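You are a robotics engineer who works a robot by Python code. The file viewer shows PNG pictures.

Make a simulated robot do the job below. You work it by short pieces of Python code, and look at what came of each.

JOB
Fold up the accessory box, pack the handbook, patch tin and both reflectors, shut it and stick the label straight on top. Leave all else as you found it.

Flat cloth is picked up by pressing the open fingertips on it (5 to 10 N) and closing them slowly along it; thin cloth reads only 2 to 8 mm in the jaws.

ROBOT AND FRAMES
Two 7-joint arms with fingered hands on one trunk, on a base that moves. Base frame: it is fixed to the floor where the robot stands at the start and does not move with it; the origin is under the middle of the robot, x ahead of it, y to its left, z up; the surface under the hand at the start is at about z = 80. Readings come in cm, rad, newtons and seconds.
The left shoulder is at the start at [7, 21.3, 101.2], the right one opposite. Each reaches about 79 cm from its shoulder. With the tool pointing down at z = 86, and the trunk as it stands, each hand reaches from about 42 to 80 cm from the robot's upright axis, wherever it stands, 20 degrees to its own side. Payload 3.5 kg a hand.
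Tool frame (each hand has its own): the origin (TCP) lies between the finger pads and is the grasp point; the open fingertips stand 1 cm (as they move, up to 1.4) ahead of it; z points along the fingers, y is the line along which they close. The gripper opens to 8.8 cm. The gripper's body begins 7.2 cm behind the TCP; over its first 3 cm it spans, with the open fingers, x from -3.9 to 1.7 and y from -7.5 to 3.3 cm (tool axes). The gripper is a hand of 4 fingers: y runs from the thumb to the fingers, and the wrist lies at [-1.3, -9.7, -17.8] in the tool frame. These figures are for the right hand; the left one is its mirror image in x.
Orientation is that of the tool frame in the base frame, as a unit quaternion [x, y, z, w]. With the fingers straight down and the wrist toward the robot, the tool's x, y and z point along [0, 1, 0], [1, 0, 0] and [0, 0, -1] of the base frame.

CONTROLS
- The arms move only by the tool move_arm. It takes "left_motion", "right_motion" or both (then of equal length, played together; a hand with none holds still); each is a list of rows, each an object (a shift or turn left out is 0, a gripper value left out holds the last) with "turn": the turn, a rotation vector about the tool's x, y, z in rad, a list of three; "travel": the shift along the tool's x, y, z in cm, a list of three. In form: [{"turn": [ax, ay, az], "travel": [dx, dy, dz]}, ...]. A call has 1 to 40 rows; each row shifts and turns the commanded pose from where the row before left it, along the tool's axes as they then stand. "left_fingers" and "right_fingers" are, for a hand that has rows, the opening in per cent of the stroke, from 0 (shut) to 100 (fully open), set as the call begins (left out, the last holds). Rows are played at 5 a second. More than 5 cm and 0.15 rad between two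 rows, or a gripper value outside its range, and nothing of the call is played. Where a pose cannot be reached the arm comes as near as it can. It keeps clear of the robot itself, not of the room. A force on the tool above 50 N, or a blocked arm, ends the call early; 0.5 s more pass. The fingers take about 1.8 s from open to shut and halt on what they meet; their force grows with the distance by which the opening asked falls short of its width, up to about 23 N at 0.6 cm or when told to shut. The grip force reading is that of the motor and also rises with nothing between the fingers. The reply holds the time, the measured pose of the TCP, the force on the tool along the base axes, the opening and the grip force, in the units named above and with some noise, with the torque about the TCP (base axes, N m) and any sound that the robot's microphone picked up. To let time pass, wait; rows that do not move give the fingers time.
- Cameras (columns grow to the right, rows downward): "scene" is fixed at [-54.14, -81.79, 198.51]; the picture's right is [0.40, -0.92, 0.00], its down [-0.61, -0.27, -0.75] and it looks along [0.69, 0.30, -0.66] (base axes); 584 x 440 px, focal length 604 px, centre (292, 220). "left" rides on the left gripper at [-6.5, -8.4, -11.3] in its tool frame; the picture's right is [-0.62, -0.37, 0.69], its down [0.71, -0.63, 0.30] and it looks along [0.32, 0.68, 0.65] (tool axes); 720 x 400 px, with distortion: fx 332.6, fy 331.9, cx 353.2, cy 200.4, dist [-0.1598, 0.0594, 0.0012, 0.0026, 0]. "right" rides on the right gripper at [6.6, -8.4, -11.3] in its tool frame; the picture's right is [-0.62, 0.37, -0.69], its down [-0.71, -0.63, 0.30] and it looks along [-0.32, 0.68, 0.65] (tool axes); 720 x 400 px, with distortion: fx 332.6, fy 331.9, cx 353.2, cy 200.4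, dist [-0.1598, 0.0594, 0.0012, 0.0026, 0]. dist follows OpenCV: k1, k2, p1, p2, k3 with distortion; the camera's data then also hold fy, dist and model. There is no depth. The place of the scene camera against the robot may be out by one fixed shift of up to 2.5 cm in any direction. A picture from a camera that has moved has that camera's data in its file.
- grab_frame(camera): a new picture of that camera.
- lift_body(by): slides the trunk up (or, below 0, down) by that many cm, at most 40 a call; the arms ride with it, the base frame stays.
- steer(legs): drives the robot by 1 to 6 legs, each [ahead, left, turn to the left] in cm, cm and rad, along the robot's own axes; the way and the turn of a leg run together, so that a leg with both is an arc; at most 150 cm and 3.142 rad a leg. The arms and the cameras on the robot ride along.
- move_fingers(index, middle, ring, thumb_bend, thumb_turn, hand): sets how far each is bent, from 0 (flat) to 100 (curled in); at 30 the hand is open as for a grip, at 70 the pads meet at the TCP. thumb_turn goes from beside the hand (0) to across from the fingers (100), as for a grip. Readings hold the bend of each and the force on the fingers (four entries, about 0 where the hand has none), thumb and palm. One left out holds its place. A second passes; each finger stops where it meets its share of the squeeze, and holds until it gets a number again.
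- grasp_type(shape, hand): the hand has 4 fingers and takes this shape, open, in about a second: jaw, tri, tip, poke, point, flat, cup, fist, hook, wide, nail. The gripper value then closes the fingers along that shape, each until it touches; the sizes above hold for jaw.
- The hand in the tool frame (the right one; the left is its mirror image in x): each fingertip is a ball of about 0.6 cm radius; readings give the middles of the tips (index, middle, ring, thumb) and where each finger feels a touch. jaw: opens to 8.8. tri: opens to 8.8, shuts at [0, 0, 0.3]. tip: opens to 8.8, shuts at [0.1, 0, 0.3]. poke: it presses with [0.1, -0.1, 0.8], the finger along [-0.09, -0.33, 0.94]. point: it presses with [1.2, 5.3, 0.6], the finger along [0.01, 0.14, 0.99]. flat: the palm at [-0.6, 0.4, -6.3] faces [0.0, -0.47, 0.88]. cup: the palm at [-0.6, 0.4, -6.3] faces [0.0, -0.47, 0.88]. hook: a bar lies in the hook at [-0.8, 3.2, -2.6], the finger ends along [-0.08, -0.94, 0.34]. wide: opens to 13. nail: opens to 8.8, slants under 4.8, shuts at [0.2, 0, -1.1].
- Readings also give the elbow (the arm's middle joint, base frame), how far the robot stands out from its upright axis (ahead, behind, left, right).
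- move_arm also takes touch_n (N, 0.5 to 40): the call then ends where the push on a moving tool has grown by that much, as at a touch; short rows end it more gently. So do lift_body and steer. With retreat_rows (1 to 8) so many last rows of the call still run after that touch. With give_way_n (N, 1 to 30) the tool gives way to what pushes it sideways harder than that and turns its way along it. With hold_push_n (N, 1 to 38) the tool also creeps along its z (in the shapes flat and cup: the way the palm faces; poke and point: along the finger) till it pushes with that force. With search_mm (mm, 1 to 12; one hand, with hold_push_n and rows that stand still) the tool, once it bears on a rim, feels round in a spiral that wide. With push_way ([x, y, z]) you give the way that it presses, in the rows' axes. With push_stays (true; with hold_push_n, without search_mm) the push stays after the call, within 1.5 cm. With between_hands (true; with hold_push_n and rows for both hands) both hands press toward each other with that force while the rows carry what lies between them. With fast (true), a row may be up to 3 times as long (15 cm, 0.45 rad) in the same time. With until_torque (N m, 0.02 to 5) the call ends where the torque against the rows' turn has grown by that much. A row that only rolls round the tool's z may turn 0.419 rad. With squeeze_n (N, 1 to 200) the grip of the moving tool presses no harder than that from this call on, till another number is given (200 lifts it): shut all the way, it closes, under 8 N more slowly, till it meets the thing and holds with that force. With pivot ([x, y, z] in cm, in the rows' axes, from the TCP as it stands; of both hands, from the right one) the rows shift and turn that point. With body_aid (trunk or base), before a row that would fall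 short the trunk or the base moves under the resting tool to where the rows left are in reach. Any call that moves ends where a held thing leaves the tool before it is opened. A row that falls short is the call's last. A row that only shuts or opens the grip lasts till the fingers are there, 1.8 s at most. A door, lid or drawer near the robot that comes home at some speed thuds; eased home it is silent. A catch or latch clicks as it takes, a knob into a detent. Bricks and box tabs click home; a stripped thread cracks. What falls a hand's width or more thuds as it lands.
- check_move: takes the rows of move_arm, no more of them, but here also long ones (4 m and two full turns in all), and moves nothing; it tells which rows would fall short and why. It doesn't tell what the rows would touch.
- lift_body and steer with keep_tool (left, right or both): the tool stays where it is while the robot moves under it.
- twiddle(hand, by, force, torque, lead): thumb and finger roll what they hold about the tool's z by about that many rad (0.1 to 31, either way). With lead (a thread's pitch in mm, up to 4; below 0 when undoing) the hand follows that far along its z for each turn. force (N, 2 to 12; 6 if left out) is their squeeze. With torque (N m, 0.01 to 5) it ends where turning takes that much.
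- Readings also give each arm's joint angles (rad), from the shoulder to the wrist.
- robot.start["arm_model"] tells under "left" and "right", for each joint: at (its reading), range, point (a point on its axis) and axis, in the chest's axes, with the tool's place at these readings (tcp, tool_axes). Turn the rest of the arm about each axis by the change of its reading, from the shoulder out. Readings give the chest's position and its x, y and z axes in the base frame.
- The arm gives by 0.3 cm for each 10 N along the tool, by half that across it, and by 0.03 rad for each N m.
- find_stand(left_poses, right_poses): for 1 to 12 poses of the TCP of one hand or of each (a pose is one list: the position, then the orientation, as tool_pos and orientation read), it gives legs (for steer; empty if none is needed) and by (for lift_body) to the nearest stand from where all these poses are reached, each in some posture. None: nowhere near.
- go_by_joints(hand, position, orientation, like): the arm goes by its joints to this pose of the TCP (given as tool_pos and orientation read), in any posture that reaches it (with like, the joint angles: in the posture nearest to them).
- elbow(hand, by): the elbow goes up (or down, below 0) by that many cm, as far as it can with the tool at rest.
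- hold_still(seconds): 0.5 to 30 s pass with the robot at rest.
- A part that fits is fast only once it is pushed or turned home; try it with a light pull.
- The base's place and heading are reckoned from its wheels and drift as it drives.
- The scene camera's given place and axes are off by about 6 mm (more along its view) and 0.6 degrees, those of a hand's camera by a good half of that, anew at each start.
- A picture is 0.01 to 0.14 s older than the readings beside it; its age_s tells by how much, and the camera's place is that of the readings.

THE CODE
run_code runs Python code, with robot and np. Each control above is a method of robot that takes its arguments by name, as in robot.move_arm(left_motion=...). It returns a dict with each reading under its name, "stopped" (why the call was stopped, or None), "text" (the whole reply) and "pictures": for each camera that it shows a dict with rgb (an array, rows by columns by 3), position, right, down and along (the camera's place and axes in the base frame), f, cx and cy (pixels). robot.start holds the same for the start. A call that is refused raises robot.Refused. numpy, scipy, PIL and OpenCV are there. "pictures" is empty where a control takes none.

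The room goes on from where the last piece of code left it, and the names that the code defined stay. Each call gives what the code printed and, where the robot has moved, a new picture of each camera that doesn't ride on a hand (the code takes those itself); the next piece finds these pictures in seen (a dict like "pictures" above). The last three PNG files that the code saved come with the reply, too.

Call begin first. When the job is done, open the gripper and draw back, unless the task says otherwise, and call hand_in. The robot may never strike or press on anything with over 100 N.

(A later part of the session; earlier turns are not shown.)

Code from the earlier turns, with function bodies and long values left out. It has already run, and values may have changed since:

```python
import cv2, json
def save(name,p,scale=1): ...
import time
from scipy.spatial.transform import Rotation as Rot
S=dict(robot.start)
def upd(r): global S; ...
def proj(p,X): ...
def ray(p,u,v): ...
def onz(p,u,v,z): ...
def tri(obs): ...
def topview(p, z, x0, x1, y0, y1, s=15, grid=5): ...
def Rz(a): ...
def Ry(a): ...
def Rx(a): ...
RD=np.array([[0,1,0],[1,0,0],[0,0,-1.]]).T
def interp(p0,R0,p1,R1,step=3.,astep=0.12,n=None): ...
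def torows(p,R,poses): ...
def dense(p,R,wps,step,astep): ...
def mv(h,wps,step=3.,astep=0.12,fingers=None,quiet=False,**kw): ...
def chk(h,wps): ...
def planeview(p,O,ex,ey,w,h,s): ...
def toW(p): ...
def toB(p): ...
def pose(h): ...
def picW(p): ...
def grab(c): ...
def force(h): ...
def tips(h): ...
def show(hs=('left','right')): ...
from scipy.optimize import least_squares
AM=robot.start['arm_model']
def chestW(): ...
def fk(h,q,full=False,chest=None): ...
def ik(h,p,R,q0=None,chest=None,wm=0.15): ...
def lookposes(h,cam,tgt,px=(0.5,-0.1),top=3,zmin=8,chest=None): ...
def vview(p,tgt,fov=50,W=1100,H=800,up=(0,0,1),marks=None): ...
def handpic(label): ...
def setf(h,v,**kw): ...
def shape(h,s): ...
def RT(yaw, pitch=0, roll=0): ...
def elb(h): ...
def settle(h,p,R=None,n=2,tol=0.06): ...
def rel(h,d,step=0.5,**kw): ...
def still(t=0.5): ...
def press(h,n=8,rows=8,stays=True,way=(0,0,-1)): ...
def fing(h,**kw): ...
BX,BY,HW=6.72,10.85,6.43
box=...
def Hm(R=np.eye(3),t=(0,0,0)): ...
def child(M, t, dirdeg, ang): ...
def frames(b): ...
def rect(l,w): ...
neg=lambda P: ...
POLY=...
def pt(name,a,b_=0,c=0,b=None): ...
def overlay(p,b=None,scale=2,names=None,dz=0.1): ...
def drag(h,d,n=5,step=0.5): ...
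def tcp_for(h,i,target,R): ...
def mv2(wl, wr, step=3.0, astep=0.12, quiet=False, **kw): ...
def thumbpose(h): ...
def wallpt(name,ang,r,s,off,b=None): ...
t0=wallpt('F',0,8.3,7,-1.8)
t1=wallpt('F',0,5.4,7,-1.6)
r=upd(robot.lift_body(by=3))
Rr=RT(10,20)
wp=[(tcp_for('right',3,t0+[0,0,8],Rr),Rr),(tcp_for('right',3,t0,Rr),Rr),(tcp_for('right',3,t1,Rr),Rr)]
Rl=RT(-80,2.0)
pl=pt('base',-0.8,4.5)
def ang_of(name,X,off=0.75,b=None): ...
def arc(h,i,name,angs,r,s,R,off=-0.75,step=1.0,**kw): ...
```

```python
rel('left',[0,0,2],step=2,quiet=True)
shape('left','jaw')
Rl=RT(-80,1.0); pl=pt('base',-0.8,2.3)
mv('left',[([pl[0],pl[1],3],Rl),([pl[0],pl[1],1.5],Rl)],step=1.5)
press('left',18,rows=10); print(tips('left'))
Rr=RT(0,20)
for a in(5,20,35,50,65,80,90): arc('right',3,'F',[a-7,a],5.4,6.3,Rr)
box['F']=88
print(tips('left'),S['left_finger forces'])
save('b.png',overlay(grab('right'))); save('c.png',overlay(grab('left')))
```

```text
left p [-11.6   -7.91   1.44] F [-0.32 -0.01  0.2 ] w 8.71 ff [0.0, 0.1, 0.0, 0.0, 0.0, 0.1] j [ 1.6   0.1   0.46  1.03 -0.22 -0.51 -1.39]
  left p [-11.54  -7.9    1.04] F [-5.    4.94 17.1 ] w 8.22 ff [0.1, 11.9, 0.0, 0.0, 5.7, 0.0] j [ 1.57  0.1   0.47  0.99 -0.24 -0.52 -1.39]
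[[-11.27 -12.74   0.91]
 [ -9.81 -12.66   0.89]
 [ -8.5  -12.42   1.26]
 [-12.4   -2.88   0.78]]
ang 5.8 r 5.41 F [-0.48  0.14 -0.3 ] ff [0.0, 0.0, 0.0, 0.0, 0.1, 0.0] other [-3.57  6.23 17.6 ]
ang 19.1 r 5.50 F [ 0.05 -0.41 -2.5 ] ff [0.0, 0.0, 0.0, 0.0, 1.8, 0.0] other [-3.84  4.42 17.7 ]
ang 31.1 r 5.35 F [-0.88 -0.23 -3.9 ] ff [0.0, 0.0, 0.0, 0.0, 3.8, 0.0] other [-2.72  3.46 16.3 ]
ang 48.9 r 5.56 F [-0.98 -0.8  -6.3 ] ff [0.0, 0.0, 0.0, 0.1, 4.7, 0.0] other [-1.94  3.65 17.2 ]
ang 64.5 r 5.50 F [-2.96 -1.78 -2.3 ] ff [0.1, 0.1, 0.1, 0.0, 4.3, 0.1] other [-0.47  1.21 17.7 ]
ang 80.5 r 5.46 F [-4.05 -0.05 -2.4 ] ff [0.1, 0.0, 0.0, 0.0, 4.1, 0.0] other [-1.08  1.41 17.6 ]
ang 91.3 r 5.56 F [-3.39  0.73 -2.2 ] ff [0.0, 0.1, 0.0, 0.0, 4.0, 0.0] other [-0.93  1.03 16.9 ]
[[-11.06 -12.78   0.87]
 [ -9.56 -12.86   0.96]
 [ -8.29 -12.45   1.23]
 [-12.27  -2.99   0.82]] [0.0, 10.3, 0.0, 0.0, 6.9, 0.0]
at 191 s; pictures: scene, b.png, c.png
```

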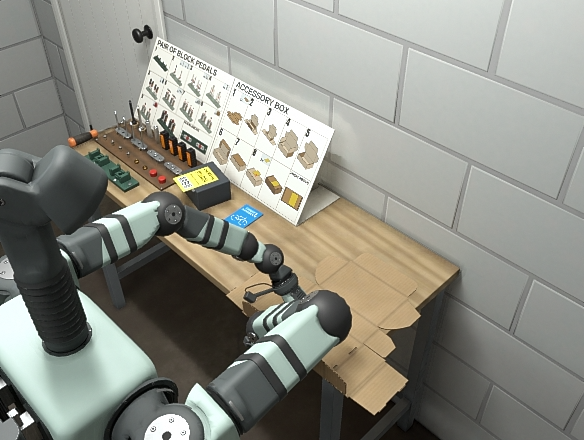

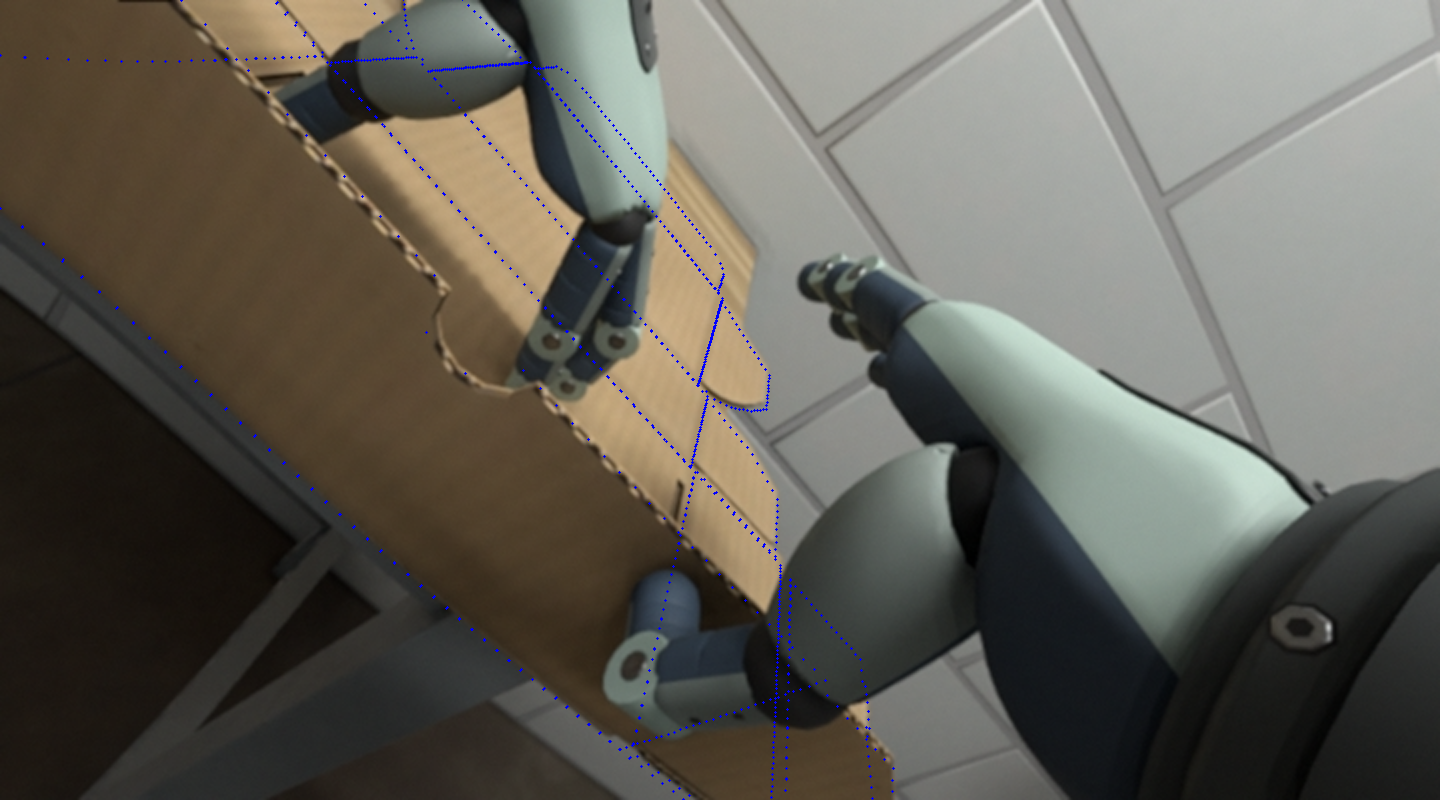

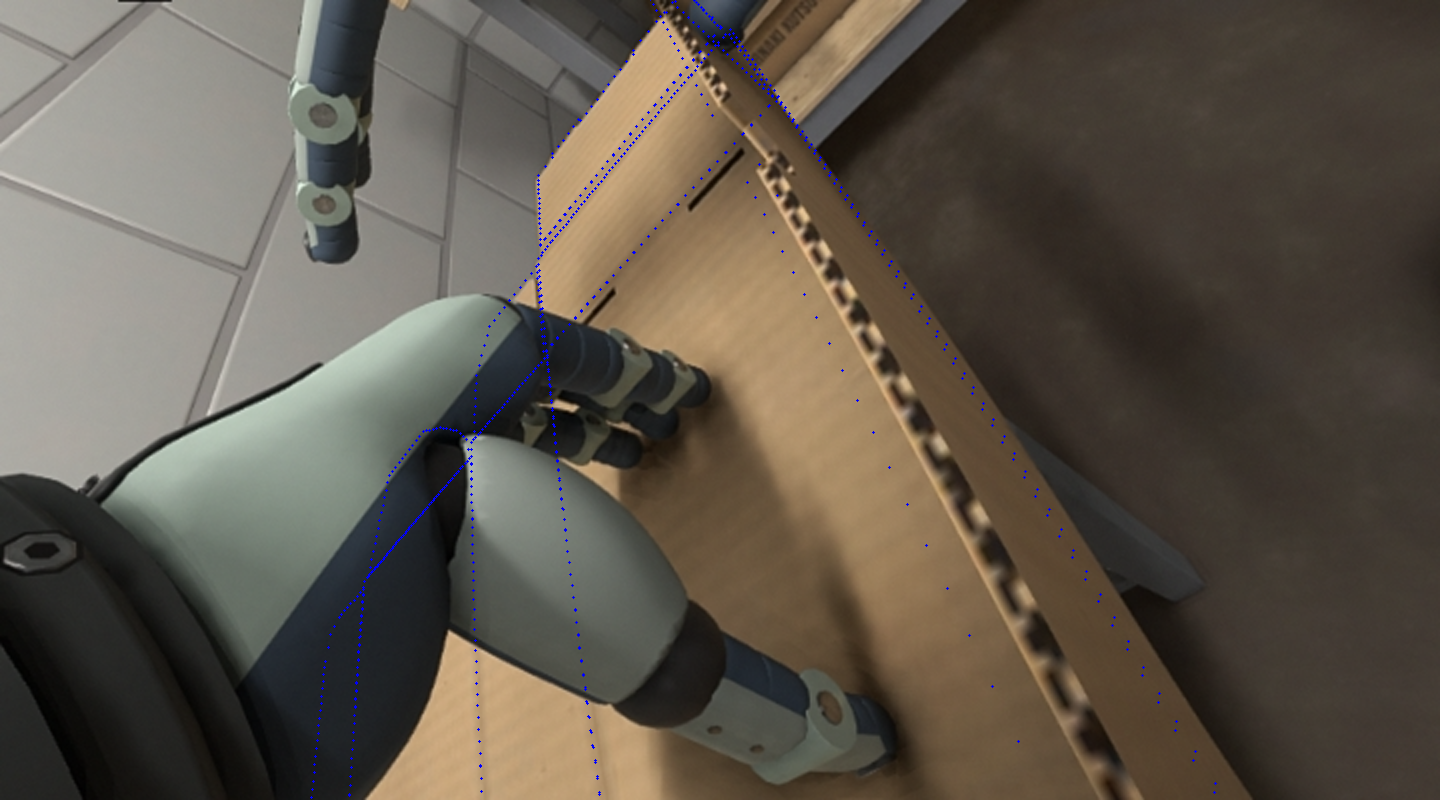

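```python
for a in(103,115): arc('right',3,'F',[a-6,a],5.4,6.3,Rr)
print(S['right_fingertips'][3])
still(1.0)
for a in(105,97,91,85,79,70): arc('right',3,'F',[a],5.4,6.3,Rr)
box['F']=88
save('b.png',overlay(grab('right'))); save('c.png',overlay(grab('left')))
```

```text
ang 102.1 r 5.48 F [-3.81  1.   -0.5 ] ff [0.1, 0.0, 0.1, 0.1, 3.5, 0.0] other [ 0.04  1.3  18.4 ]
ang 114.5 r 5.44 F [-4.86  0.38 -0.2 ] ff [0.1, 0.0, 0.0, 0.0, 4.0, 0.0] other [ 0.55  1.07 17.6 ]
[0.14, -2.4, -1.03]
ang 107.5 r 5.65 F [-1.63  0.34  0.2 ] ff [0.0, 0.0, 0.0, 0.0, 2.0, 0.0] other [ 1.64  0.2  19.2 ]
ang 98.1 r 5.55 F [-1.62  0.02  0.  ] ff [0.1, 0.0, 0.0, 0.0, 1.4, 0.0] other [ 0.22  0.83 18.3 ]
ang 89.5 r 5.51 F [ 0.01 -0.32 -0.5 ] ff [0.0, 0.0, 0.0, 0.0, 1.0, 0.1] other [ 0.88  1.62 19.9 ]
ang 87.4 r 5.46 F [-0.35  0.08 -0.1 ] ff [0.0, 0.1, 0.0, 0.0, 0.5, 0.1] other [ 0.2  2.  19. ]
ang 76.4 r 5.40 F [-0.03 -0.76 -0.1 ] ff [0.1, 0.1, 0.0, 0.0, 0.0, 0.1] other [-0.04  0.95 19.1 ]
ang 71.5 r 5.39 F [-0.13  0.06  0.4 ] ff [0.0, 0.1, 0.1, 0.1, 0.0, 0.0] other [-0.28  1.29 17.8 ]
at 202 s; pictures: scene, b.png, c.png
```

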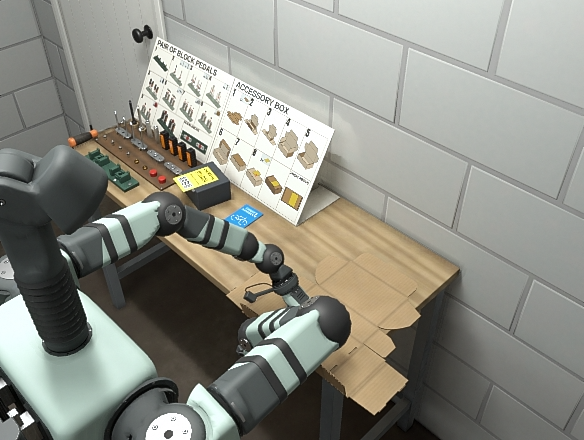

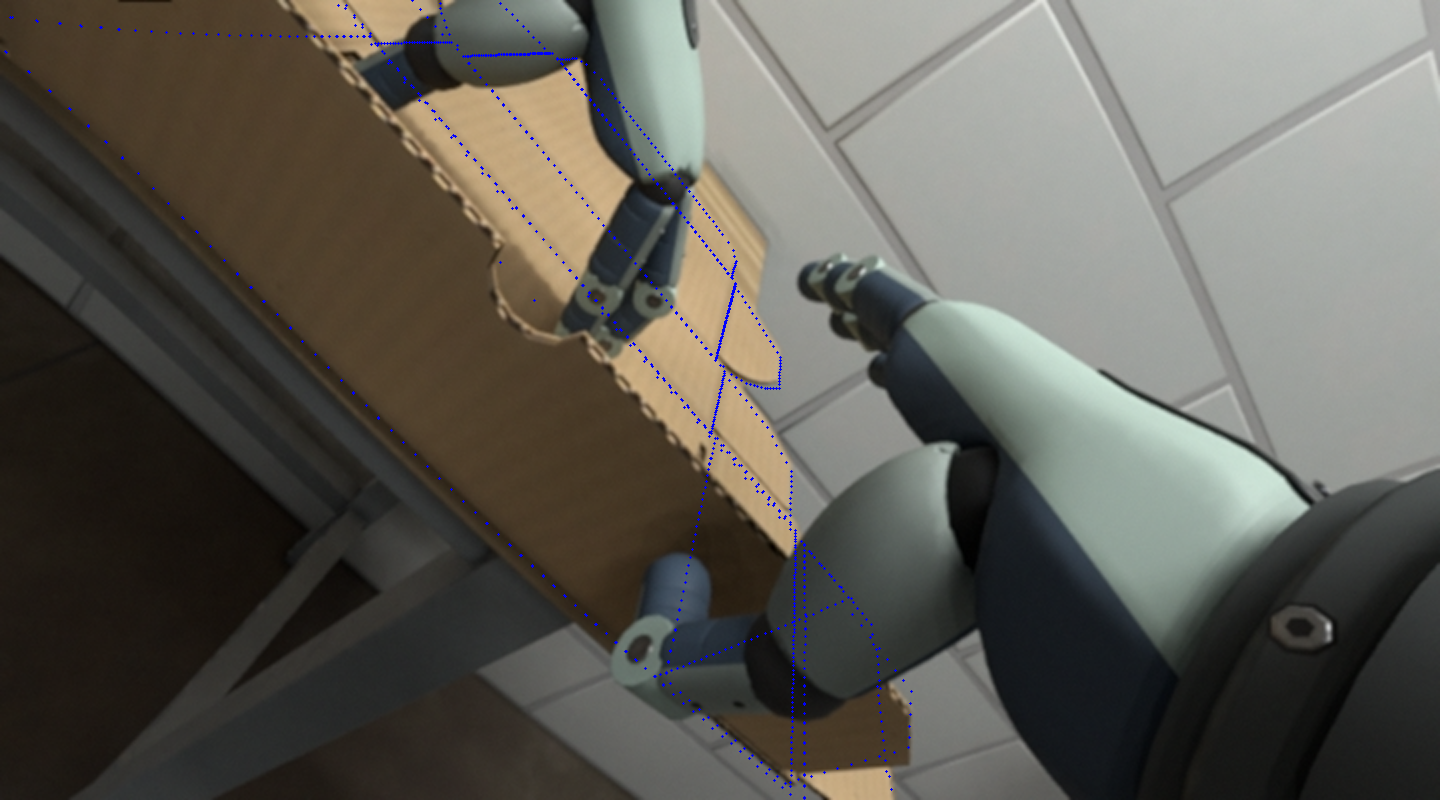

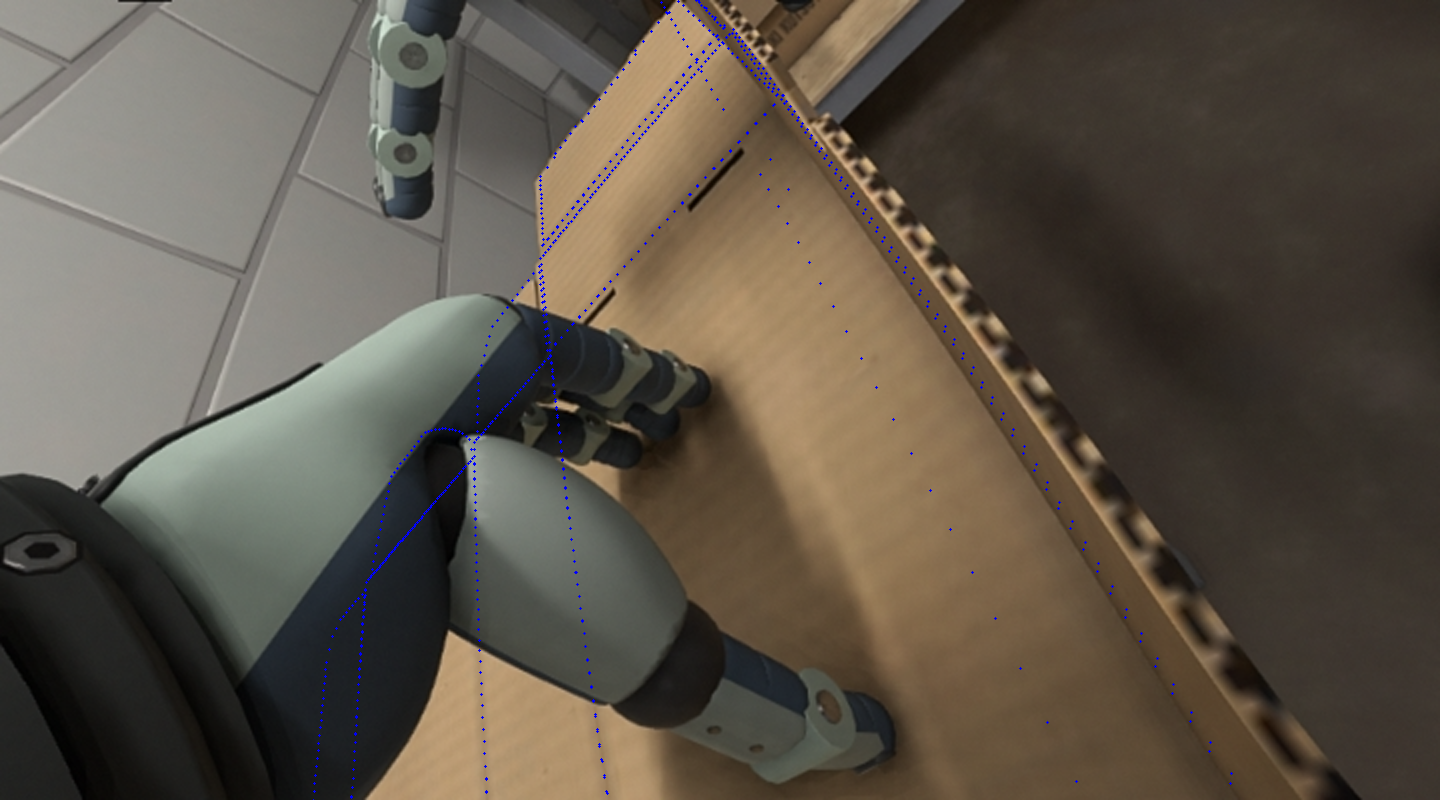

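```python
def edge_angle(p,name,pix,r,sc=2,b=None,rng=(-20,200)):
    # hinge angle at which the line at radius r in panel 'name' meets the pixel rays
    out=[]
    for u,v in pix:
        d=ray(p,u/sc,v/sc); best=[]
        for a in np.arange(rng[0],rng[1],0.5):
            A=wallpt(name,a,r,0,0,b); B=wallpt(name,a,r,1,0,b)-A
            n=np.cross(B,d); best.append((abs((A-p['position'])@n)/np.linalg.norm(n),a))
        out.append(min(best)[1])
    return out
p=grab('left'); box['c']=np.array([-10.7,-10.2,0.15])
print(edge_angle(p,'F',[(1000,350),(1300,720),(850,150)],HW,rng=(40,140)))
rel('left',[0,0,1.5],step=1.5,quiet=True)
shape('left','jaw')
pl=pt('base',1.7,2.3)
mv('left',[([pl[0],pl[1],2.6],Rl),([pl[0],pl[1],1.5],Rl)],step=1.5)
press('left',16,rows=10); print(tips('left'))
arc('right',3,'F',[80,90,100,110],5.4,6.3,Rr)
for a in(120,129): arc('right',3,'F',[a-5,a],5.4,6.3,Rr)
still(1.0)
arc('right',3,'F',[120,110,104],5.4,6.3,Rr)
for a in(97,91,85,72): arc('right',3,'F',[a],5.4,6.3,Rr)
box['F']=88
pl_=grab('left')
save('b.png',overlay(grab('right'))); save('c.png',overlay(pl_))
```

```text
[np.float64(78.0), np.float64(76.0), np.float64(78.0)]
  left p [-9.06 -8.12  1.44] F [-0.21 -0.29  1.2 ] w 8.27 ff [0.1, 0.0, 0.1, 0.1, 0.0, 0.0] j [ 1.52  0.06  0.48  0.81 -0.23 -0.64 -1.36]
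  left p [-8.86 -8.03  0.98] F [-5.25  1.95 16.6 ] w 8.72 ff [0.0, 11.4, 0.0, 0.0, 4.3, 0.1] j [ 1.49  0.06  0.49  0.77 -0.25 -0.64 -1.37]
[[ -8.58 -12.87   0.84]
 [ -7.14 -12.76   0.84]
 [ -5.81 -12.55   1.21]
 [ -9.73  -3.     0.61]]
ang 106.6 r 5.39 F [-1.57 -0.39  0.3 ] ff [0.1, 0.0, 0.0, 0.0, 2.1, 0.0] other [-1.82  2.51 14.2 ]
ang 121.1 r 5.29 F [-3.35  0.64 -0.1 ] ff [0.0, 0.0, 0.1, 0.0, 3.7, 0.1] other [ 0.09  0.89 14.9 ]
ang 129.8 r 5.62 F [-4.39 -0.83  0.2 ] ff [0.1, 0.0, 0.1, 0.0, 4.0, 0.0] other [ 0.27  0.42 16.5 ]
ang 104.6 r 5.56 F [-1.    0.37  0.6 ] ff [0.0, 0.1, 0.1, 0.0, 1.1, 0.0] other [ 0.79  0.73 16.7 ]
ang 96.8 r 5.69 F [-1.73 -0.24  1.1 ] ff [0.1, 0.1, 0.1, 0.1, 0.9, 0.1] other [ 0.95 -0.81 16.7 ]
ang 90.7 r 5.37 F [-0.47  0.68  0.6 ] ff [0.0, 0.0, 0.0, 0.1, 0.0, 0.0] other [ 0.73 -0.79 16.5 ]
ang 86.7 r 5.35 F [-0.96 -1.12  0.2 ] ff [0.0, 0.0, 0.1, 0.0, 0.0, 0.0] other [ 0.51 -0.77 15.8 ]
ang 71.7 r 5.64 F [-0.48  0.14 -0.9 ] ff [0.0, 0.0, 0.0, 0.0, 0.0, 0.0] other [ 2.37 -0.59 15.8 ]
at 219 s; pictures: scene, b.png, c.png
```

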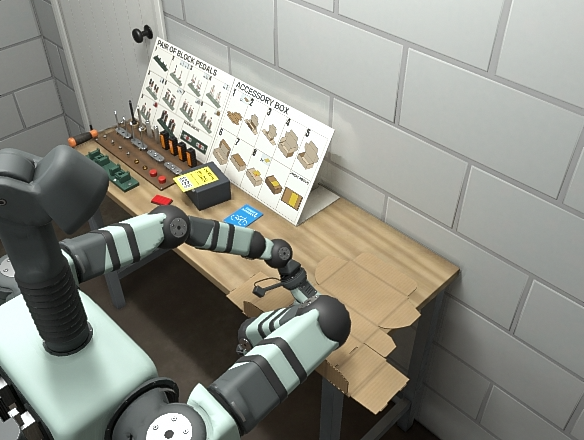

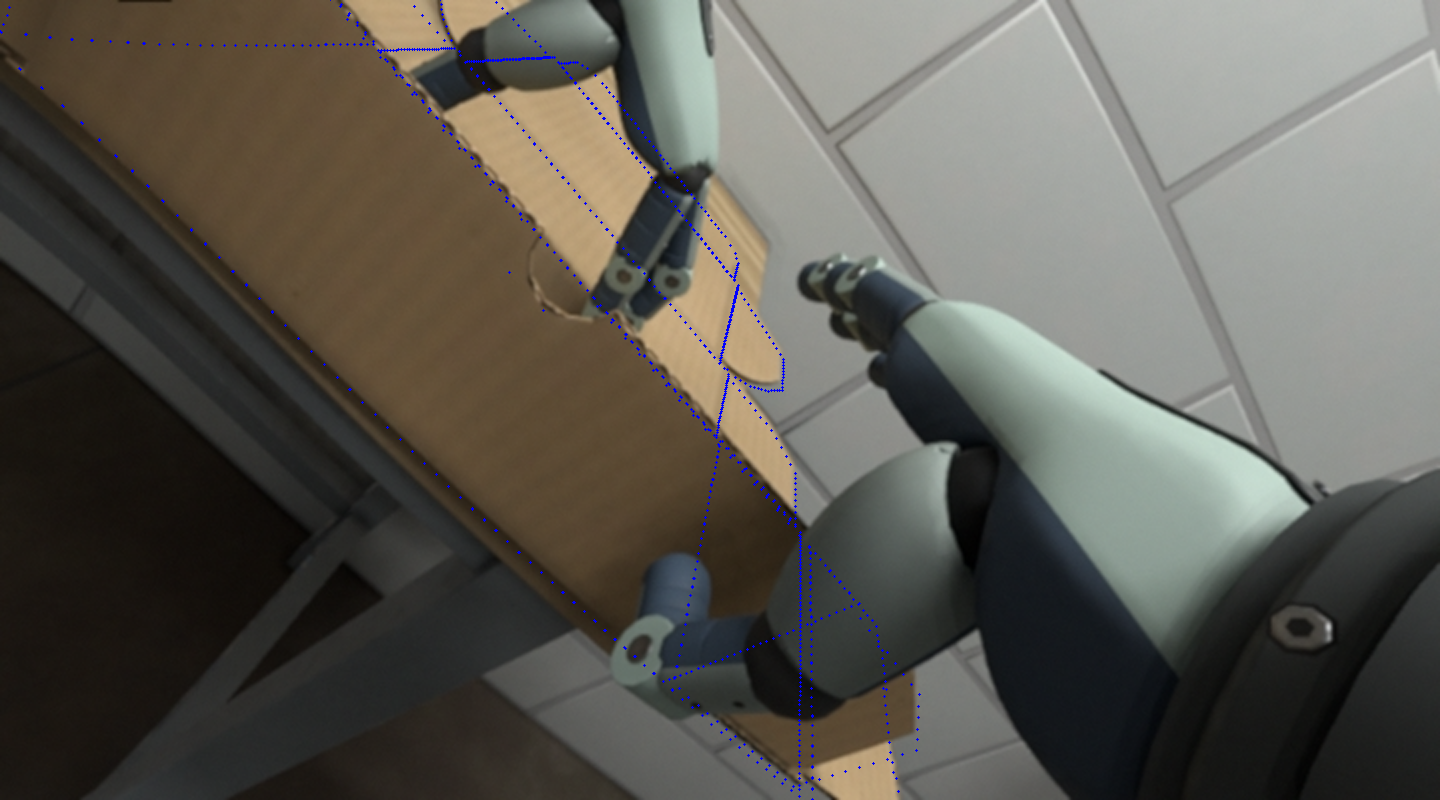

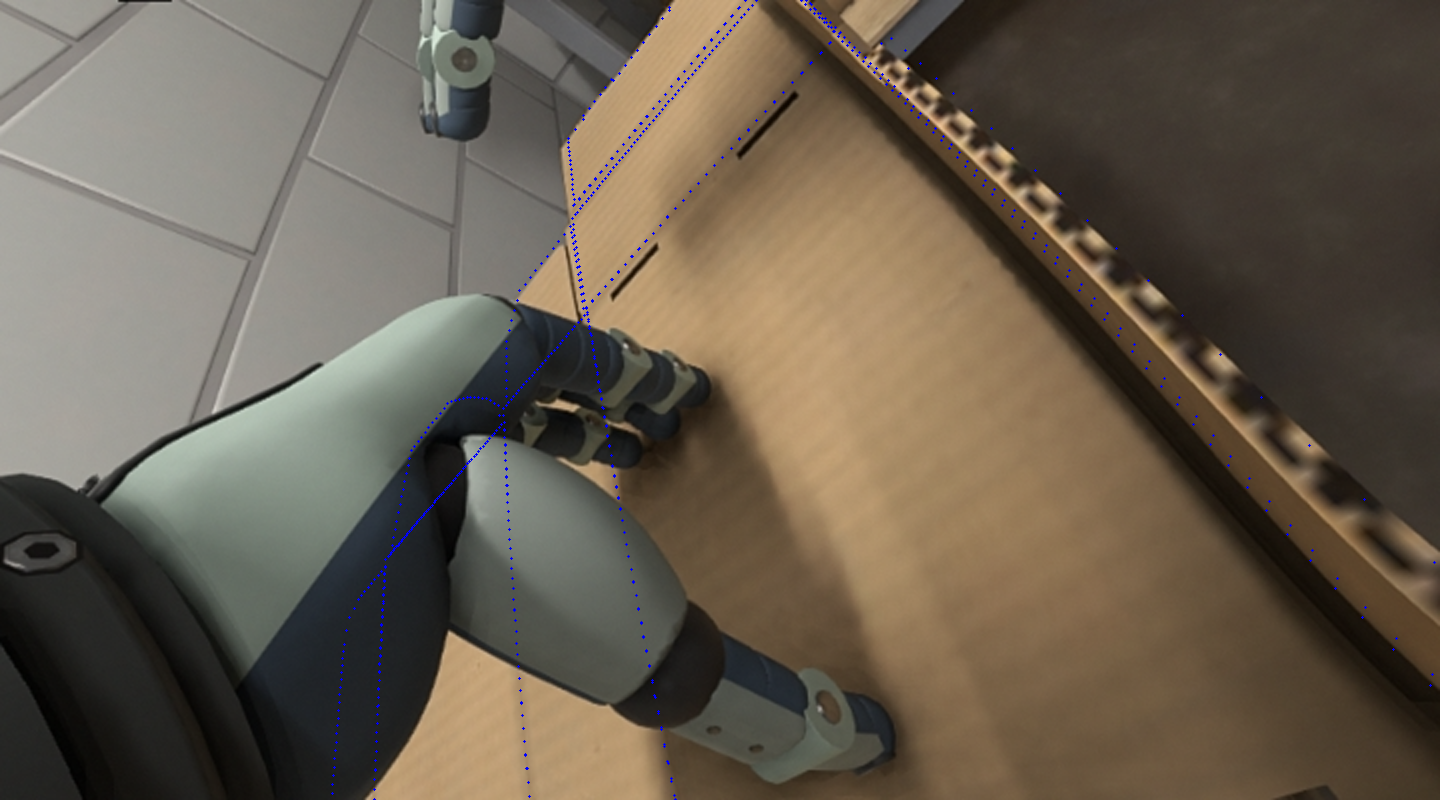

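```python
print(edge_angle(pl_,'F',[(1050,210),(1300,450),(920,90)],HW,rng=(40,140)))
rel('right',[-3,-3,8],step=2)
src=r'''
def rod(a,t):
    x,y,z=a;c=np.cos(t);s=np.sin(t);C=1-c
    return np.array([[c+x*x*C,x*y*C-z*s,x*z*C+y*s],[y*x*C+z*s,c+y*y*C,y*z*C-x*s],[z*x*C-y*s,z*y*C+x*s,c+z*z*C]])
_AX={h:np.array(AM[h]['axis'])/np.linalg.norm(AM[h]['axis'],axis=1)[:,None] for h in AM}
_PT={h:np.array(AM[h]['point']) for h in AM}
def fk(h,q,full=False,chest=None):
    m=AM[h]; R=np.eye(3);t=np.zeros(3);pts=[]
    for i in range(7):
        p=_PT[h][i]; pts.append(R@p+t)
        Ri=rod(_AX[h][i],q[i]-m['at'][i]); t=R@(p-Ri@p)+t;R=R@Ri
    c,C=chest if chest is not None else chestW()
    pos=c+C@(R@np.array(m['tcp'])+t);Rt=C@R@np.array(m['tool_axes']).T
    if full: return pos,Rt,[c+C@x for x in pts]
    return pos,Rt
def caps(a,b,ra,rb,n):
    return [np.r_[np.array(a)+(np.array(b)-np.array(a))*t,ra+(rb-ra)*t] for t in np.linspace(0,1,n)]
def finger_pts(mcp,tip,L,k=0.75):
    mcp=np.array(mcp,float);tip=np.array(tip,float);d=tip[1:]-mcp[1:];D=np.linalg.norm(d)
    def ch(a):
        an=np.array([0,a,a+k*a]); v=np.stack([np.cos(an),np.sin(an)],1)*np.array(L)[:,None]; return np.cumsum(v,0)
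    As=np.linspace(0,2.0,81); a=As[np.argmin([abs(np.linalg.norm(ch(a)[-1])-D) for a in As])]
    P=ch(a); rot=np.arctan2(d[1],d[0])-np.arctan2(P[-1,1],P[-1,0]); M=np.array([[np.cos(rot),-np.sin(rot)],[np.sin(rot),np.cos(rot)]])
    P=mcp[1:]+P@M.T
    return [mcp,np.r_[mcp[0]+(tip[0]-mcp[0])*.55,P[0]],np.r_[mcp[0]+(tip[0]-mcp[0])*.85,P[1]],tip]
THUMB={'jaw':[(0,-3.65,-4.1),(0,-4.65,-1.3)],'shut':[(0,-3.0,-3.9),(0,-2.0,-1.1)],'nail':[(0.1,-4.1,-4.2),(0.15,-4.2,-1.3)],'poke':[(0.3,-3.9,-4.05),(0.4,-1.6,-1.8)],
 'point':[(1.0,-1.2,-4.5),(1.4,1.4,-2.3)],'flat':[(2.0,0.3,-5.8),(3.0,3.1,-4.5)],'wide':[(0.4,-4.2,-4.2),(0.6,-5.9,-1.7)]}
def hand_spheres(h,thumb,ft=None):
    ft=np.array(S[h+'_fingertips'] if ft is None else ft,float).copy()
    if h=='left': ft[:,0]*=-1
    sp=[];lab=[]
    def add(l,s): sp.extend(s);lab.extend([l]*len(s))
    for i,(m,L) in enumerate([((0.4,2.7,-6.65),(4.1,2.1,1.05)),((-0.95,3.0,-6.7),(4.5,2.3,1.05)),((-2.3,2.7,-6.8),(4.1,2.1,1.05))]):
        P=finger_pts(m,ft[i],L)
        add('f%d'%i,caps(P[0],P[1],.8,.7,5)+caps(P[1],P[2],.7,.6,3)[1:]); add('t%d'%i,[np.r_[P[3],.6]])
    if thumb=='auto':
        w=np.clip((-ft[3][1]-0.7)/4.3,0,1); T=[np.array(a)*w+np.array(b)*(1-w) for a,b in zip(THUMB['jaw'],THUMB['shut'])]
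    else: T=THUMB[thumb]
    add('th',caps((0,-2.4,-7.4),T[0],1.4,1.0,4)+caps(T[0],T[1],.9,.75,4)[1:]+caps(T[1],ft[3],.7,.6,3)[1:2]); add('t3',[np.r_[ft[3],.62]])
    for x in(0.1,-1.2,-2.6): add('palm',caps((x,1.9,-7.2),(x,-4,-9.8),1.2,1.9,5))
    add('wrist',[np.array([-1.2,-5.6,-12.6,3.7]),np.array([-1.3,-7.6,-15.2,3.8]),np.array([-1.3,-9.7,-17.8,4.2])])
    add('cam',[np.array([7.0,-9.2,-12.1,2.5]),np.array([4,-8.5,-13,1.3])])
    sp=np.array(sp)
    if h=='left': sp[:,0]*=-1
    return sp,np.array(lab)
_PA={k:np.array(v,float) for k,v in POLY.items()}
def polydist(P,Q):
    A=P;B=np.roll(P,-1,0);E=B-A
    D=Q[:,None,:]-A[None]; t=np.clip((D*E).sum(-1)/(E*E).sum(-1),0,1)
    d=np.linalg.norm(D-t[...,None]*E,axis=-1).min(1)
    y=Q[:,1:2]; cond=((A[:,1]>y)!=(B[:,1]>y))
    xs=A[:,0]+(y-A[:,1])*E[:,0]/np.where(E[:,1]==0,1e-9,E[:,1])
    ins=(cond&(Q[:,0:1]<xs)).sum(1)%2==1
    return np.where(ins,0,d)
def boxdist(X,f,names=None):
    out=[];ks=[]
    for k,P in _PA.items():
        if names is not None and k not in names: continue
        M=f[k];Q=(X-M[:3,3])@M[:3,:3]
        out.append(np.hypot(polydist(P,Q[:,:2]),Q[:,2])-0.13);ks.append(k)
    return np.array(out),ks
def aabb(X,lo,hi):
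    d=np.maximum(np.array(lo)-X,X-np.array(hi)); return np.linalg.norm(np.maximum(d,0),axis=1)+np.minimum(d.max(1),0)
def envdist(X):
    d=np.minimum(aabb(X,(-15,-22.5,-10),(34,140,0)),34-X[:,0])
    bd=np.maximum(((15+X[:,2]*0.58)-X[:,0])*0.86,np.maximum(20.3-X[:,1],X[:,2]-29))
    return np.minimum(d,bd)
def world_spheres(sp,p,R): return np.c_[p+sp[:,:3]@R.T,sp[:,3]]
def report(h,sp,lab,p,R,b=None,other=None,skip=(),n=3):
    W=world_spheres(sp,p,R); D,ks=boxdist(W[:,:3],frames(box if b is None else b)); D=np.vstack([D,envdist(W[:,:3])[None]]);ks=ks+['env']
    if other is not None:
        D=np.vstack([D,(np.linalg.norm(W[:,None,:3]-other[None,:,:3],axis=-1)-other[None,:,3]).min(1)[None]]);ks=ks+['other']
    D=D-W[:,3]; res={}
    for i,k in enumerate(ks):
        for l in set(lab):
            if l in skip: continue
            res[(l,k)]=D[i][lab==l].min()
    return ' '.join('%s/%s %.1f'%(a,b_,v) for (a,b_),v in sorted(res.items(),key=lambda t:t[1])[:n])
def plan(h,sp,lab,ti,targets,R0,q0=None,other=None,chest=None,marg=0.5,pref=None,wp=0.5,ws=1.0,verbose=True,side=None,wj=1.0):
    # targets: list of (tip position, box state); side: (panel names, sign) that the hand must stay outside of
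    rg=np.array(AM[h]['range']);mid=rg.mean(1);half=(rg[:,1]-rg[:,0])/2
    ch=chest if chest is not None else chestW()
    tip=sp[lab=='t%d'%ti][0,:3]; m=lab!='t%d'%ti
    dt=np.linalg.norm(sp[:,:3]-tip,axis=1); mg=np.minimum(marg*np.where((lab=='wrist')|(lab=='cam'),3,1),0.12*dt)[m]
    q=np.array(S[h+'_joint angles']) if q0 is None else np.array(q0)
    q,_,_=ik(h,targets[0][0]-R0@tip,R0,q,chest=ch); Rp=R0; out=[]
    for k,(T,b) in enumerate(targets):
        f=frames(b); qp=q.copy(); Rw=None if pref is None else (pref[k] if isinstance(pref,list) else pref)
        def res(q):
            p,R,J=fk(h,q,True,ch); W=world_spheres(sp[m],p,R)
            arm=np.array([np.r_[J[5]+(J[3]-J[5])*t,5.5] for t in(0.25,0.5,0.75,1)])
            WA=np.vstack([W,arm]); mm=np.r_[mg,[1.5]*4]
            D,ks=boxdist(WA[:,:3],f); d=np.minimum(D.min(0),envdist(WA[:,:3]))-WA[:,3]
            r=[10*(p+R@tip-T),6*np.maximum(0,mm-d)]
            if other is not None:
                do=(np.linalg.norm(WA[:,None,:3]-other[None,:,:3],axis=-1)-other[None,:,3]).min(1)-WA[:,3]
                r.append(2*np.maximum(0,1.5-do))
            r+=[ws*Rot.from_matrix(Rp.T@R).as_rotvec(),0.3*(q-qp),wj*6*np.maximum(0,0.3-np.minimum(q-rg[:,0],rg[:,1]-q))]
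            if Rw is not None: r.append(wp*Rot.from_matrix(Rw.T@R).as_rotvec())
            return np.concatenate(r)
        s=least_squares(res,np.clip(q,rg[:,0]+1e-3,rg[:,1]-1e-3),bounds=(rg[:,0],rg[:,1]),max_nfev=25); q=s.x
        p,R=fk(h,q,chest=ch); e=np.linalg.norm(p+R@tip-T); p=T-R@tip; Rp=R; out.append((p,R,q))
        if verbose: print(k,'tip',T,'err %.2f'%e,'ypr',ypr(R),'jm %.2f'%np.min(np.minimum(q-rg[:,0],rg[:,1]-q)),report(h,sp,lab,p,R,b,other,skip=('t%d'%ti,)))
    return out
def ypr(R):
    a=Rot.from_matrix(R@RD.T).as_euler('ZYX',degrees=True); return np.round([a[0],-a[1],a[2]])
def bw(**kw):
    b=dict(box); b.update(kw); return b
def other_spheres(h,thumb,p=None,R=None,ft=None):
    sp,lab=hand_spheres(h,thumb,ft)
    if p is None: p,R=pose(h)
    return world_spheres(sp,p,R)
'''
exec(src); open('lib1.py','w').write(src)
shape('right','point'); still(1); fing('right',index=0); still(0.5); print(S['right_fingertips'])
sp,lab=hand_spheres('right','point')
def drawsph(p,W,scale=2,im=None):
    im=cv2.resize(p['rgb'],None,fx=scale,fy=scale,interpolation=cv2.INTER_CUBIC) if im is None else im
    for (u,v),w in zip(proj(p,W[:,:3]),W):
        z=(w[:3]-p['position'])@p['along']
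        if abs(u)<3000 and z>w[3]: cv2.circle(im,(int(u*scale),int(v*scale)),int(w[3]/z*p['f']*scale),(255,0,0),1)
    return im
p=grab('right'); save('a.png',drawsph(p,np.vstack([world_spheres(sp,*pose('right')),other_spheres('left','jaw')])))
```

```text
[np.float64(90.5), np.float64(89.5), np.float64(91.0)]
  right p [-20.72 -19.34  12.42] F [-0.26  0.12 -0.1 ] w 8.64 ff [0.0, 0.0, 0.0, 0.0, 0.1, 0.0] j [1.9  0.02 0.78 2.16 1.35 0.98 0.76]
[[0.99, 8.11, -2.01], [-0.82, -0.6, -4.84], [-2.15, -0.76, -5.37], [1.47, 2.67, -2.29]]
at 227 s; pictures: scene, a.png
```

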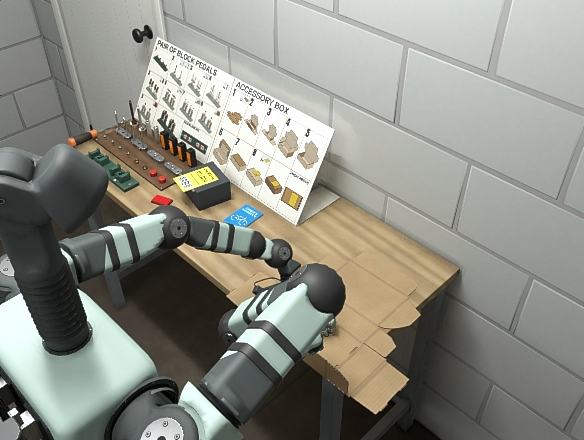

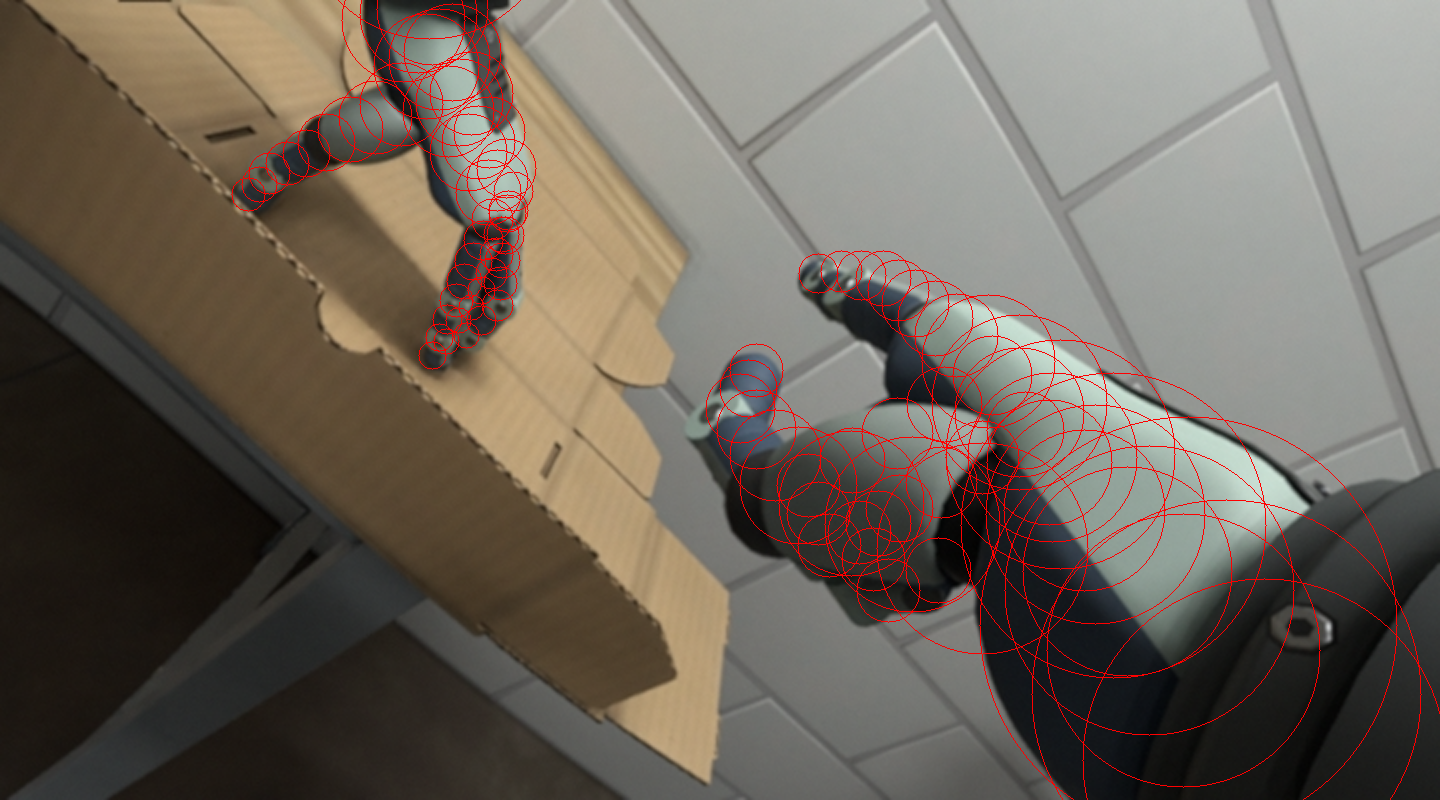

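```python
box['F']=90; box['c']=np.array([-10.6,-10.2,0.15])
def tg(name,a,b_,off=-0.75,**kw):
    b=bw(**kw); return (pt(name,a,b_,off,b),b)
T=[tg('DR',7.5,7.5,-1.6),tg('DR',4.2,7.5,-1.5),tg('DR',4.2,7.5,B=0),tg('DR',4.2,7.2,B=12),tg('lid',4.5,-8.2,B=13)]+[tg('lid',4,-8.2,B=a) for a in(30,50,70,90,110,128)]
for cx,cy,hd,cz in[(-52,-30,25,36),(-50,-22,10,36)]:
    ch=(np.array([cx,cy,cz]),Rz(hd)); print('--',cx,cy,hd,cz)
    t=time.time(); out=plan('right',sp,lab,0,T,RT(75,55),q0=[1.5,0.4,0.5,1.2,0,0.3,-1.2],chest=ch,pref=RT(75,50),wp=0.3); print(time.time()-t)
    print([o[2] for o in out[::5]])
    for p,R in[(pt('base',0,2,1),RT(-70)),(pt('base',0,21,1),RT(-20))]: print(ik('left',p,R,chest=ch))
```

```text
-- -52 -30 25 36
0 tip [  9.87 -27.67  -1.45] err 0.00 ypr [72. 51.  0.] jm 0.30 f0/DR 2.6 f0/env 5.6 t3/DR 7.0
1 tip [  9.9  -24.37  -1.35] err 0.00 ypr [72. 52.  0.] jm 0.31 f0/DR 0.6 f0/env 2.3 t3/env 4.5
2 tip [  9.9  -24.37  -0.6 ] err 0.01 ypr [42. 58. 28.] jm 0.28 f0/DR 0.1 f0/env 2.3 t3/env 3.2
3 tip [  9.46 -24.36   2.25] err 0.01 ypr [35. 60. 40.] jm 0.29 f0/DR 0.1 t3/env 2.9 f0/env 3.0
4 tip [  6.85 -18.58   1.88] err 0.05 ypr [50. 16. 76.] jm 0.41 f0/lid 0.1 f0/DR 0.2 t3/DR 0.3
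5 tip [  5.44 -18.57   4.72] err 0.00 ypr [54. 28. 70.] jm 0.43 f0/lid 0.2 f0/DR 0.4 th/BR 0.5
6 tip [  3.31 -18.55   7.66] err 0.00 ypr [63. 39. 60.] jm 0.45 f0/lid 0.4 th/BR 0.5 f0/DR 0.6
7 tip [  0.31 -18.51   9.69] err 0.00 ypr [78. 48. 47.] jm 0.43 th/BR 0.5 t3/BR 0.5 f0/lid 0.5
8 tip [ -3.22 -18.48  10.58] err 0.00 ypr [103.  54.  23.] jm 0.41 t3/BR 0.5 th/BR 0.6 f0/lid 0.7
9 tip [ -6.83 -18.44  10.21] err 0.01 ypr [132.  52.  -5.] jm 0.41 t3/BR 0.5 th/BR 0.6 t3/B 0.6
10 tip [ -9.8  -18.41   8.83] err 0.27 ypr [131.  49.   4.] jm 0.41 th/BR -0.8 t3/BR -0.7 t3/B 0.0
10.087422609329224
[array([ 0.61,  0.51,  2.14,  0.33,  0.  , -1.23, -2.36]), array([ 0.77,  0.48,  1.71,  0.46, -0.43, -1.44, -0.91]), array([ 0.99,  0.48,  1.28,  0.69, -0.73, -1.6 , -1.55])]
(array([ 1.77,  0.28,  0.69,  1.53,  0.1 , -0.42, -1.76]), 9.886303030183532e-05, 0.6852698431722408)
(array([ 1.86,  0.6 ,  0.51,  1.56,  0.03, -0.1 , -1.3 ]), 0.0004502722091506995, 0.9530619633871764)
-- -50 -22 10 36
0 tip [  9.87 -27.67  -1.45] err 0.00 ypr [67. 48.  1.] jm 0.30 f0/DR 2.5 f0/env 5.5 t3/DR 6.9
1 tip [  9.9  -24.37  -1.35] err 0.00 ypr [68. 48.  1.] jm 0.31 f0/DR 0.6 f0/env 2.3 f0/lid 4.6
2 tip [  9.9  -24.37  -0.6 ] err 0.02 ypr [33. 59. 27.] jm 0.30 f0/DR 0.1 f0/env 2.2 t3/env 2.7
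3 tip [  9.46 -24.36   2.25] err 0.00 ypr [24. 63. 41.] jm 0.30 f0/DR 0.1 t3/env 2.3 th/env 2.4
4 tip [  6.85 -18.58   1.88] err 0.20 ypr [112.  23. -91.] jm 0.19 f0/lid 0.0 t3/env 0.0 f0/DR 0.1
5 tip [  5.44 -18.57   4.72] err 0.11 ypr [123.  30. -91.] jm 0.21 f0/lid -0.0 f0/DR 0.0 th/env 0.6
6 tip [  3.31 -18.55   7.66] err 0.03 ypr [137.  48. -76.] jm 0.29 f0/lid 0.0 f0/DR 0.2 th/env 1.2
7 tip [  0.31 -18.51   9.69] err 0.00 ypr [148.  51. -78.] jm 0.38 f0/lid 0.1 f0/DR 0.3 th/env 2.1
8 tip [ -3.22 -18.48  10.58] err 0.00 ypr [156.  51. -80.] jm 0.42 f0/lid 0.1 f0/DR 0.3 f0/BR 2.2
9 tip [ -6.83 -18.44  10.21] err 0.00 ypr [161.  48. -77.] jm 0.41 f0/lid 0.2 f0/DR 0.4 t3/B 1.4
10 tip [ -9.8  -18.41   8.83] err 0.00 ypr [166.  41. -78.] jm 0.41 f0/lid 0.2 f0/DR 0.4 t3/B 0.5
8.894129991531372
[array([ 0.73,  0.43,  1.92,  0.33,  0.01, -1.2 , -2.31]), array([ 0.64,  0.27,  1.92,  0.43, -0.9 , -1.15, -2.79]), array([ 0.76,  0.36,  1.66,  0.67, -0.91, -1.6 , -2.27])]
(array([ 1.85,  0.51,  0.63,  1.93,  0.1 , -0.05, -1.67]), 0.00016795571194831664, 0.5879291774624396)
(array([ 1.99,  1.02,  0.45,  2.02,  0.17,  0.27, -1.38]), 0.001234575532536535, 0.4891370239148065)
at 227 s; pictures: none, as the robot has not moved
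```

```python
shape('right','flat'); still(1); fing('right',index=8,middle=12,ring=8); still(0.5); print(S['right_fingertips'],S['right_bend'])
sp,lab=hand_spheres('right','flat')
def Rpalm(th,yaw=90,pitch=50):
    # right hand pointing +y, palm along the panel's inward normal at hinge angle th
    return Ry(180-th)@RT(yaw,pitch)
print(Rpalm(0)@[0,-0.47,0.88],Rpalm(90)@[0,-0.47,0.88],Rpalm(90)@[0,0.88,0.47])
angs=[0,0,0,12,13,30,50,70,90,110,128]
T=[tg('DR',7.5,7.8,-1.6),tg('DR',4.2,7.8,-1.5),tg('DR',4.2,7.8,B=0),tg('DR',4.2,7.2,B=14),tg('lid',5,-8.2,B=16)]+[tg('lid',4.5,-8.2,B=a) for a in(30,50,70,90,110,128)]
for cx,cy,hd,cz in[(-46,-38,30,36),(-46,-38,30,42)]:
    ch=(np.array([cx,cy,cz]),Rz(hd)); print('--',cx,cy,hd,cz)
    for th in(0,30,60,90,128):
        R=Rpalm(th); p=pt('lid',4.5,-8.2,-.75,bw(B=th))-R@S['right_fingertips'][1]
        best=min([ik('right',p,R,q0,chest=ch) for q0 in([1.5,0.4,0.5,1.2,0,0.3,-1.2],[1.5,0.4,0.5,1.2,0,-1,1.2],[0.7,0.4,2,1.2,0,-1,0],[0.7,0.4,2,1.2,0,1,0])],key=lambda t:t[1]-0.1*t[2]); print(th,best)
```

```text
[[0.89, 7.42, -1.31], [-0.9, 7.52, -0.41], [-2.69, 7.35, -1.35], [3.44, 4.74, -4.02]] [7.0, 12.0, 8.0, 74.0, 6.0]
[-0.    0.37  0.93] [-0.93  0.37 -0.  ] [ 0.37  0.93 -0.  ]
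-- -46 -38 30 36
0 (array([ 0.79,  0.76,  1.43,  1.17, -0.71, -0.69,  1.29]), 0.0001637734948129935, 0.7516897584514276)
30 (array([ 0.96,  0.9 ,  1.27,  1.49, -0.69, -0.54,  0.72]), 9.061023895521785e-05, 0.7804232877603261)
60 (array([ 1.09,  1.  ,  1.14,  1.78, -0.65, -0.4 ,  0.09]), 5.379298202703136e-05, 0.7319580019042748)
90 (array([ 1.1 ,  1.02,  1.05,  1.98, -0.64, -0.27, -0.57]), 0.0002039314641102765, 0.5292462924922783)
128 (array([ 0.92,  0.96,  1.07,  2.04, -0.68, -0.18, -1.44]), 0.00032459691612476006, 0.4692923441954564)
-- -46 -38 30 42
0 (array([ 0.62,  0.54,  1.63,  0.78, -0.7 , -0.93,  1.28]), 0.0005045028375949665, 0.7430654745584826)
30 (array([ 0.77,  0.76,  1.39,  1.23, -0.72, -0.67,  0.72]), 0.0001420069100345594, 0.7435995133137792)
60 (array([ 0.88,  0.89,  1.26,  1.57, -0.68, -0.5 ,  0.07]), 8.161620774714445e-05, 0.7835008746543959)
90 (array([ 0.88,  0.93,  1.18,  1.78, -0.67, -0.37, -0.6 ]), 5.896601370855232e-05, 0.7371622106378171)
128 (array([ 0.72,  0.87,  1.18,  1.81, -0.7 , -0.3 , -1.43]), 9.730378739882995e-05, 0.7011706932474608)
at 233 s; pictures: scene
```

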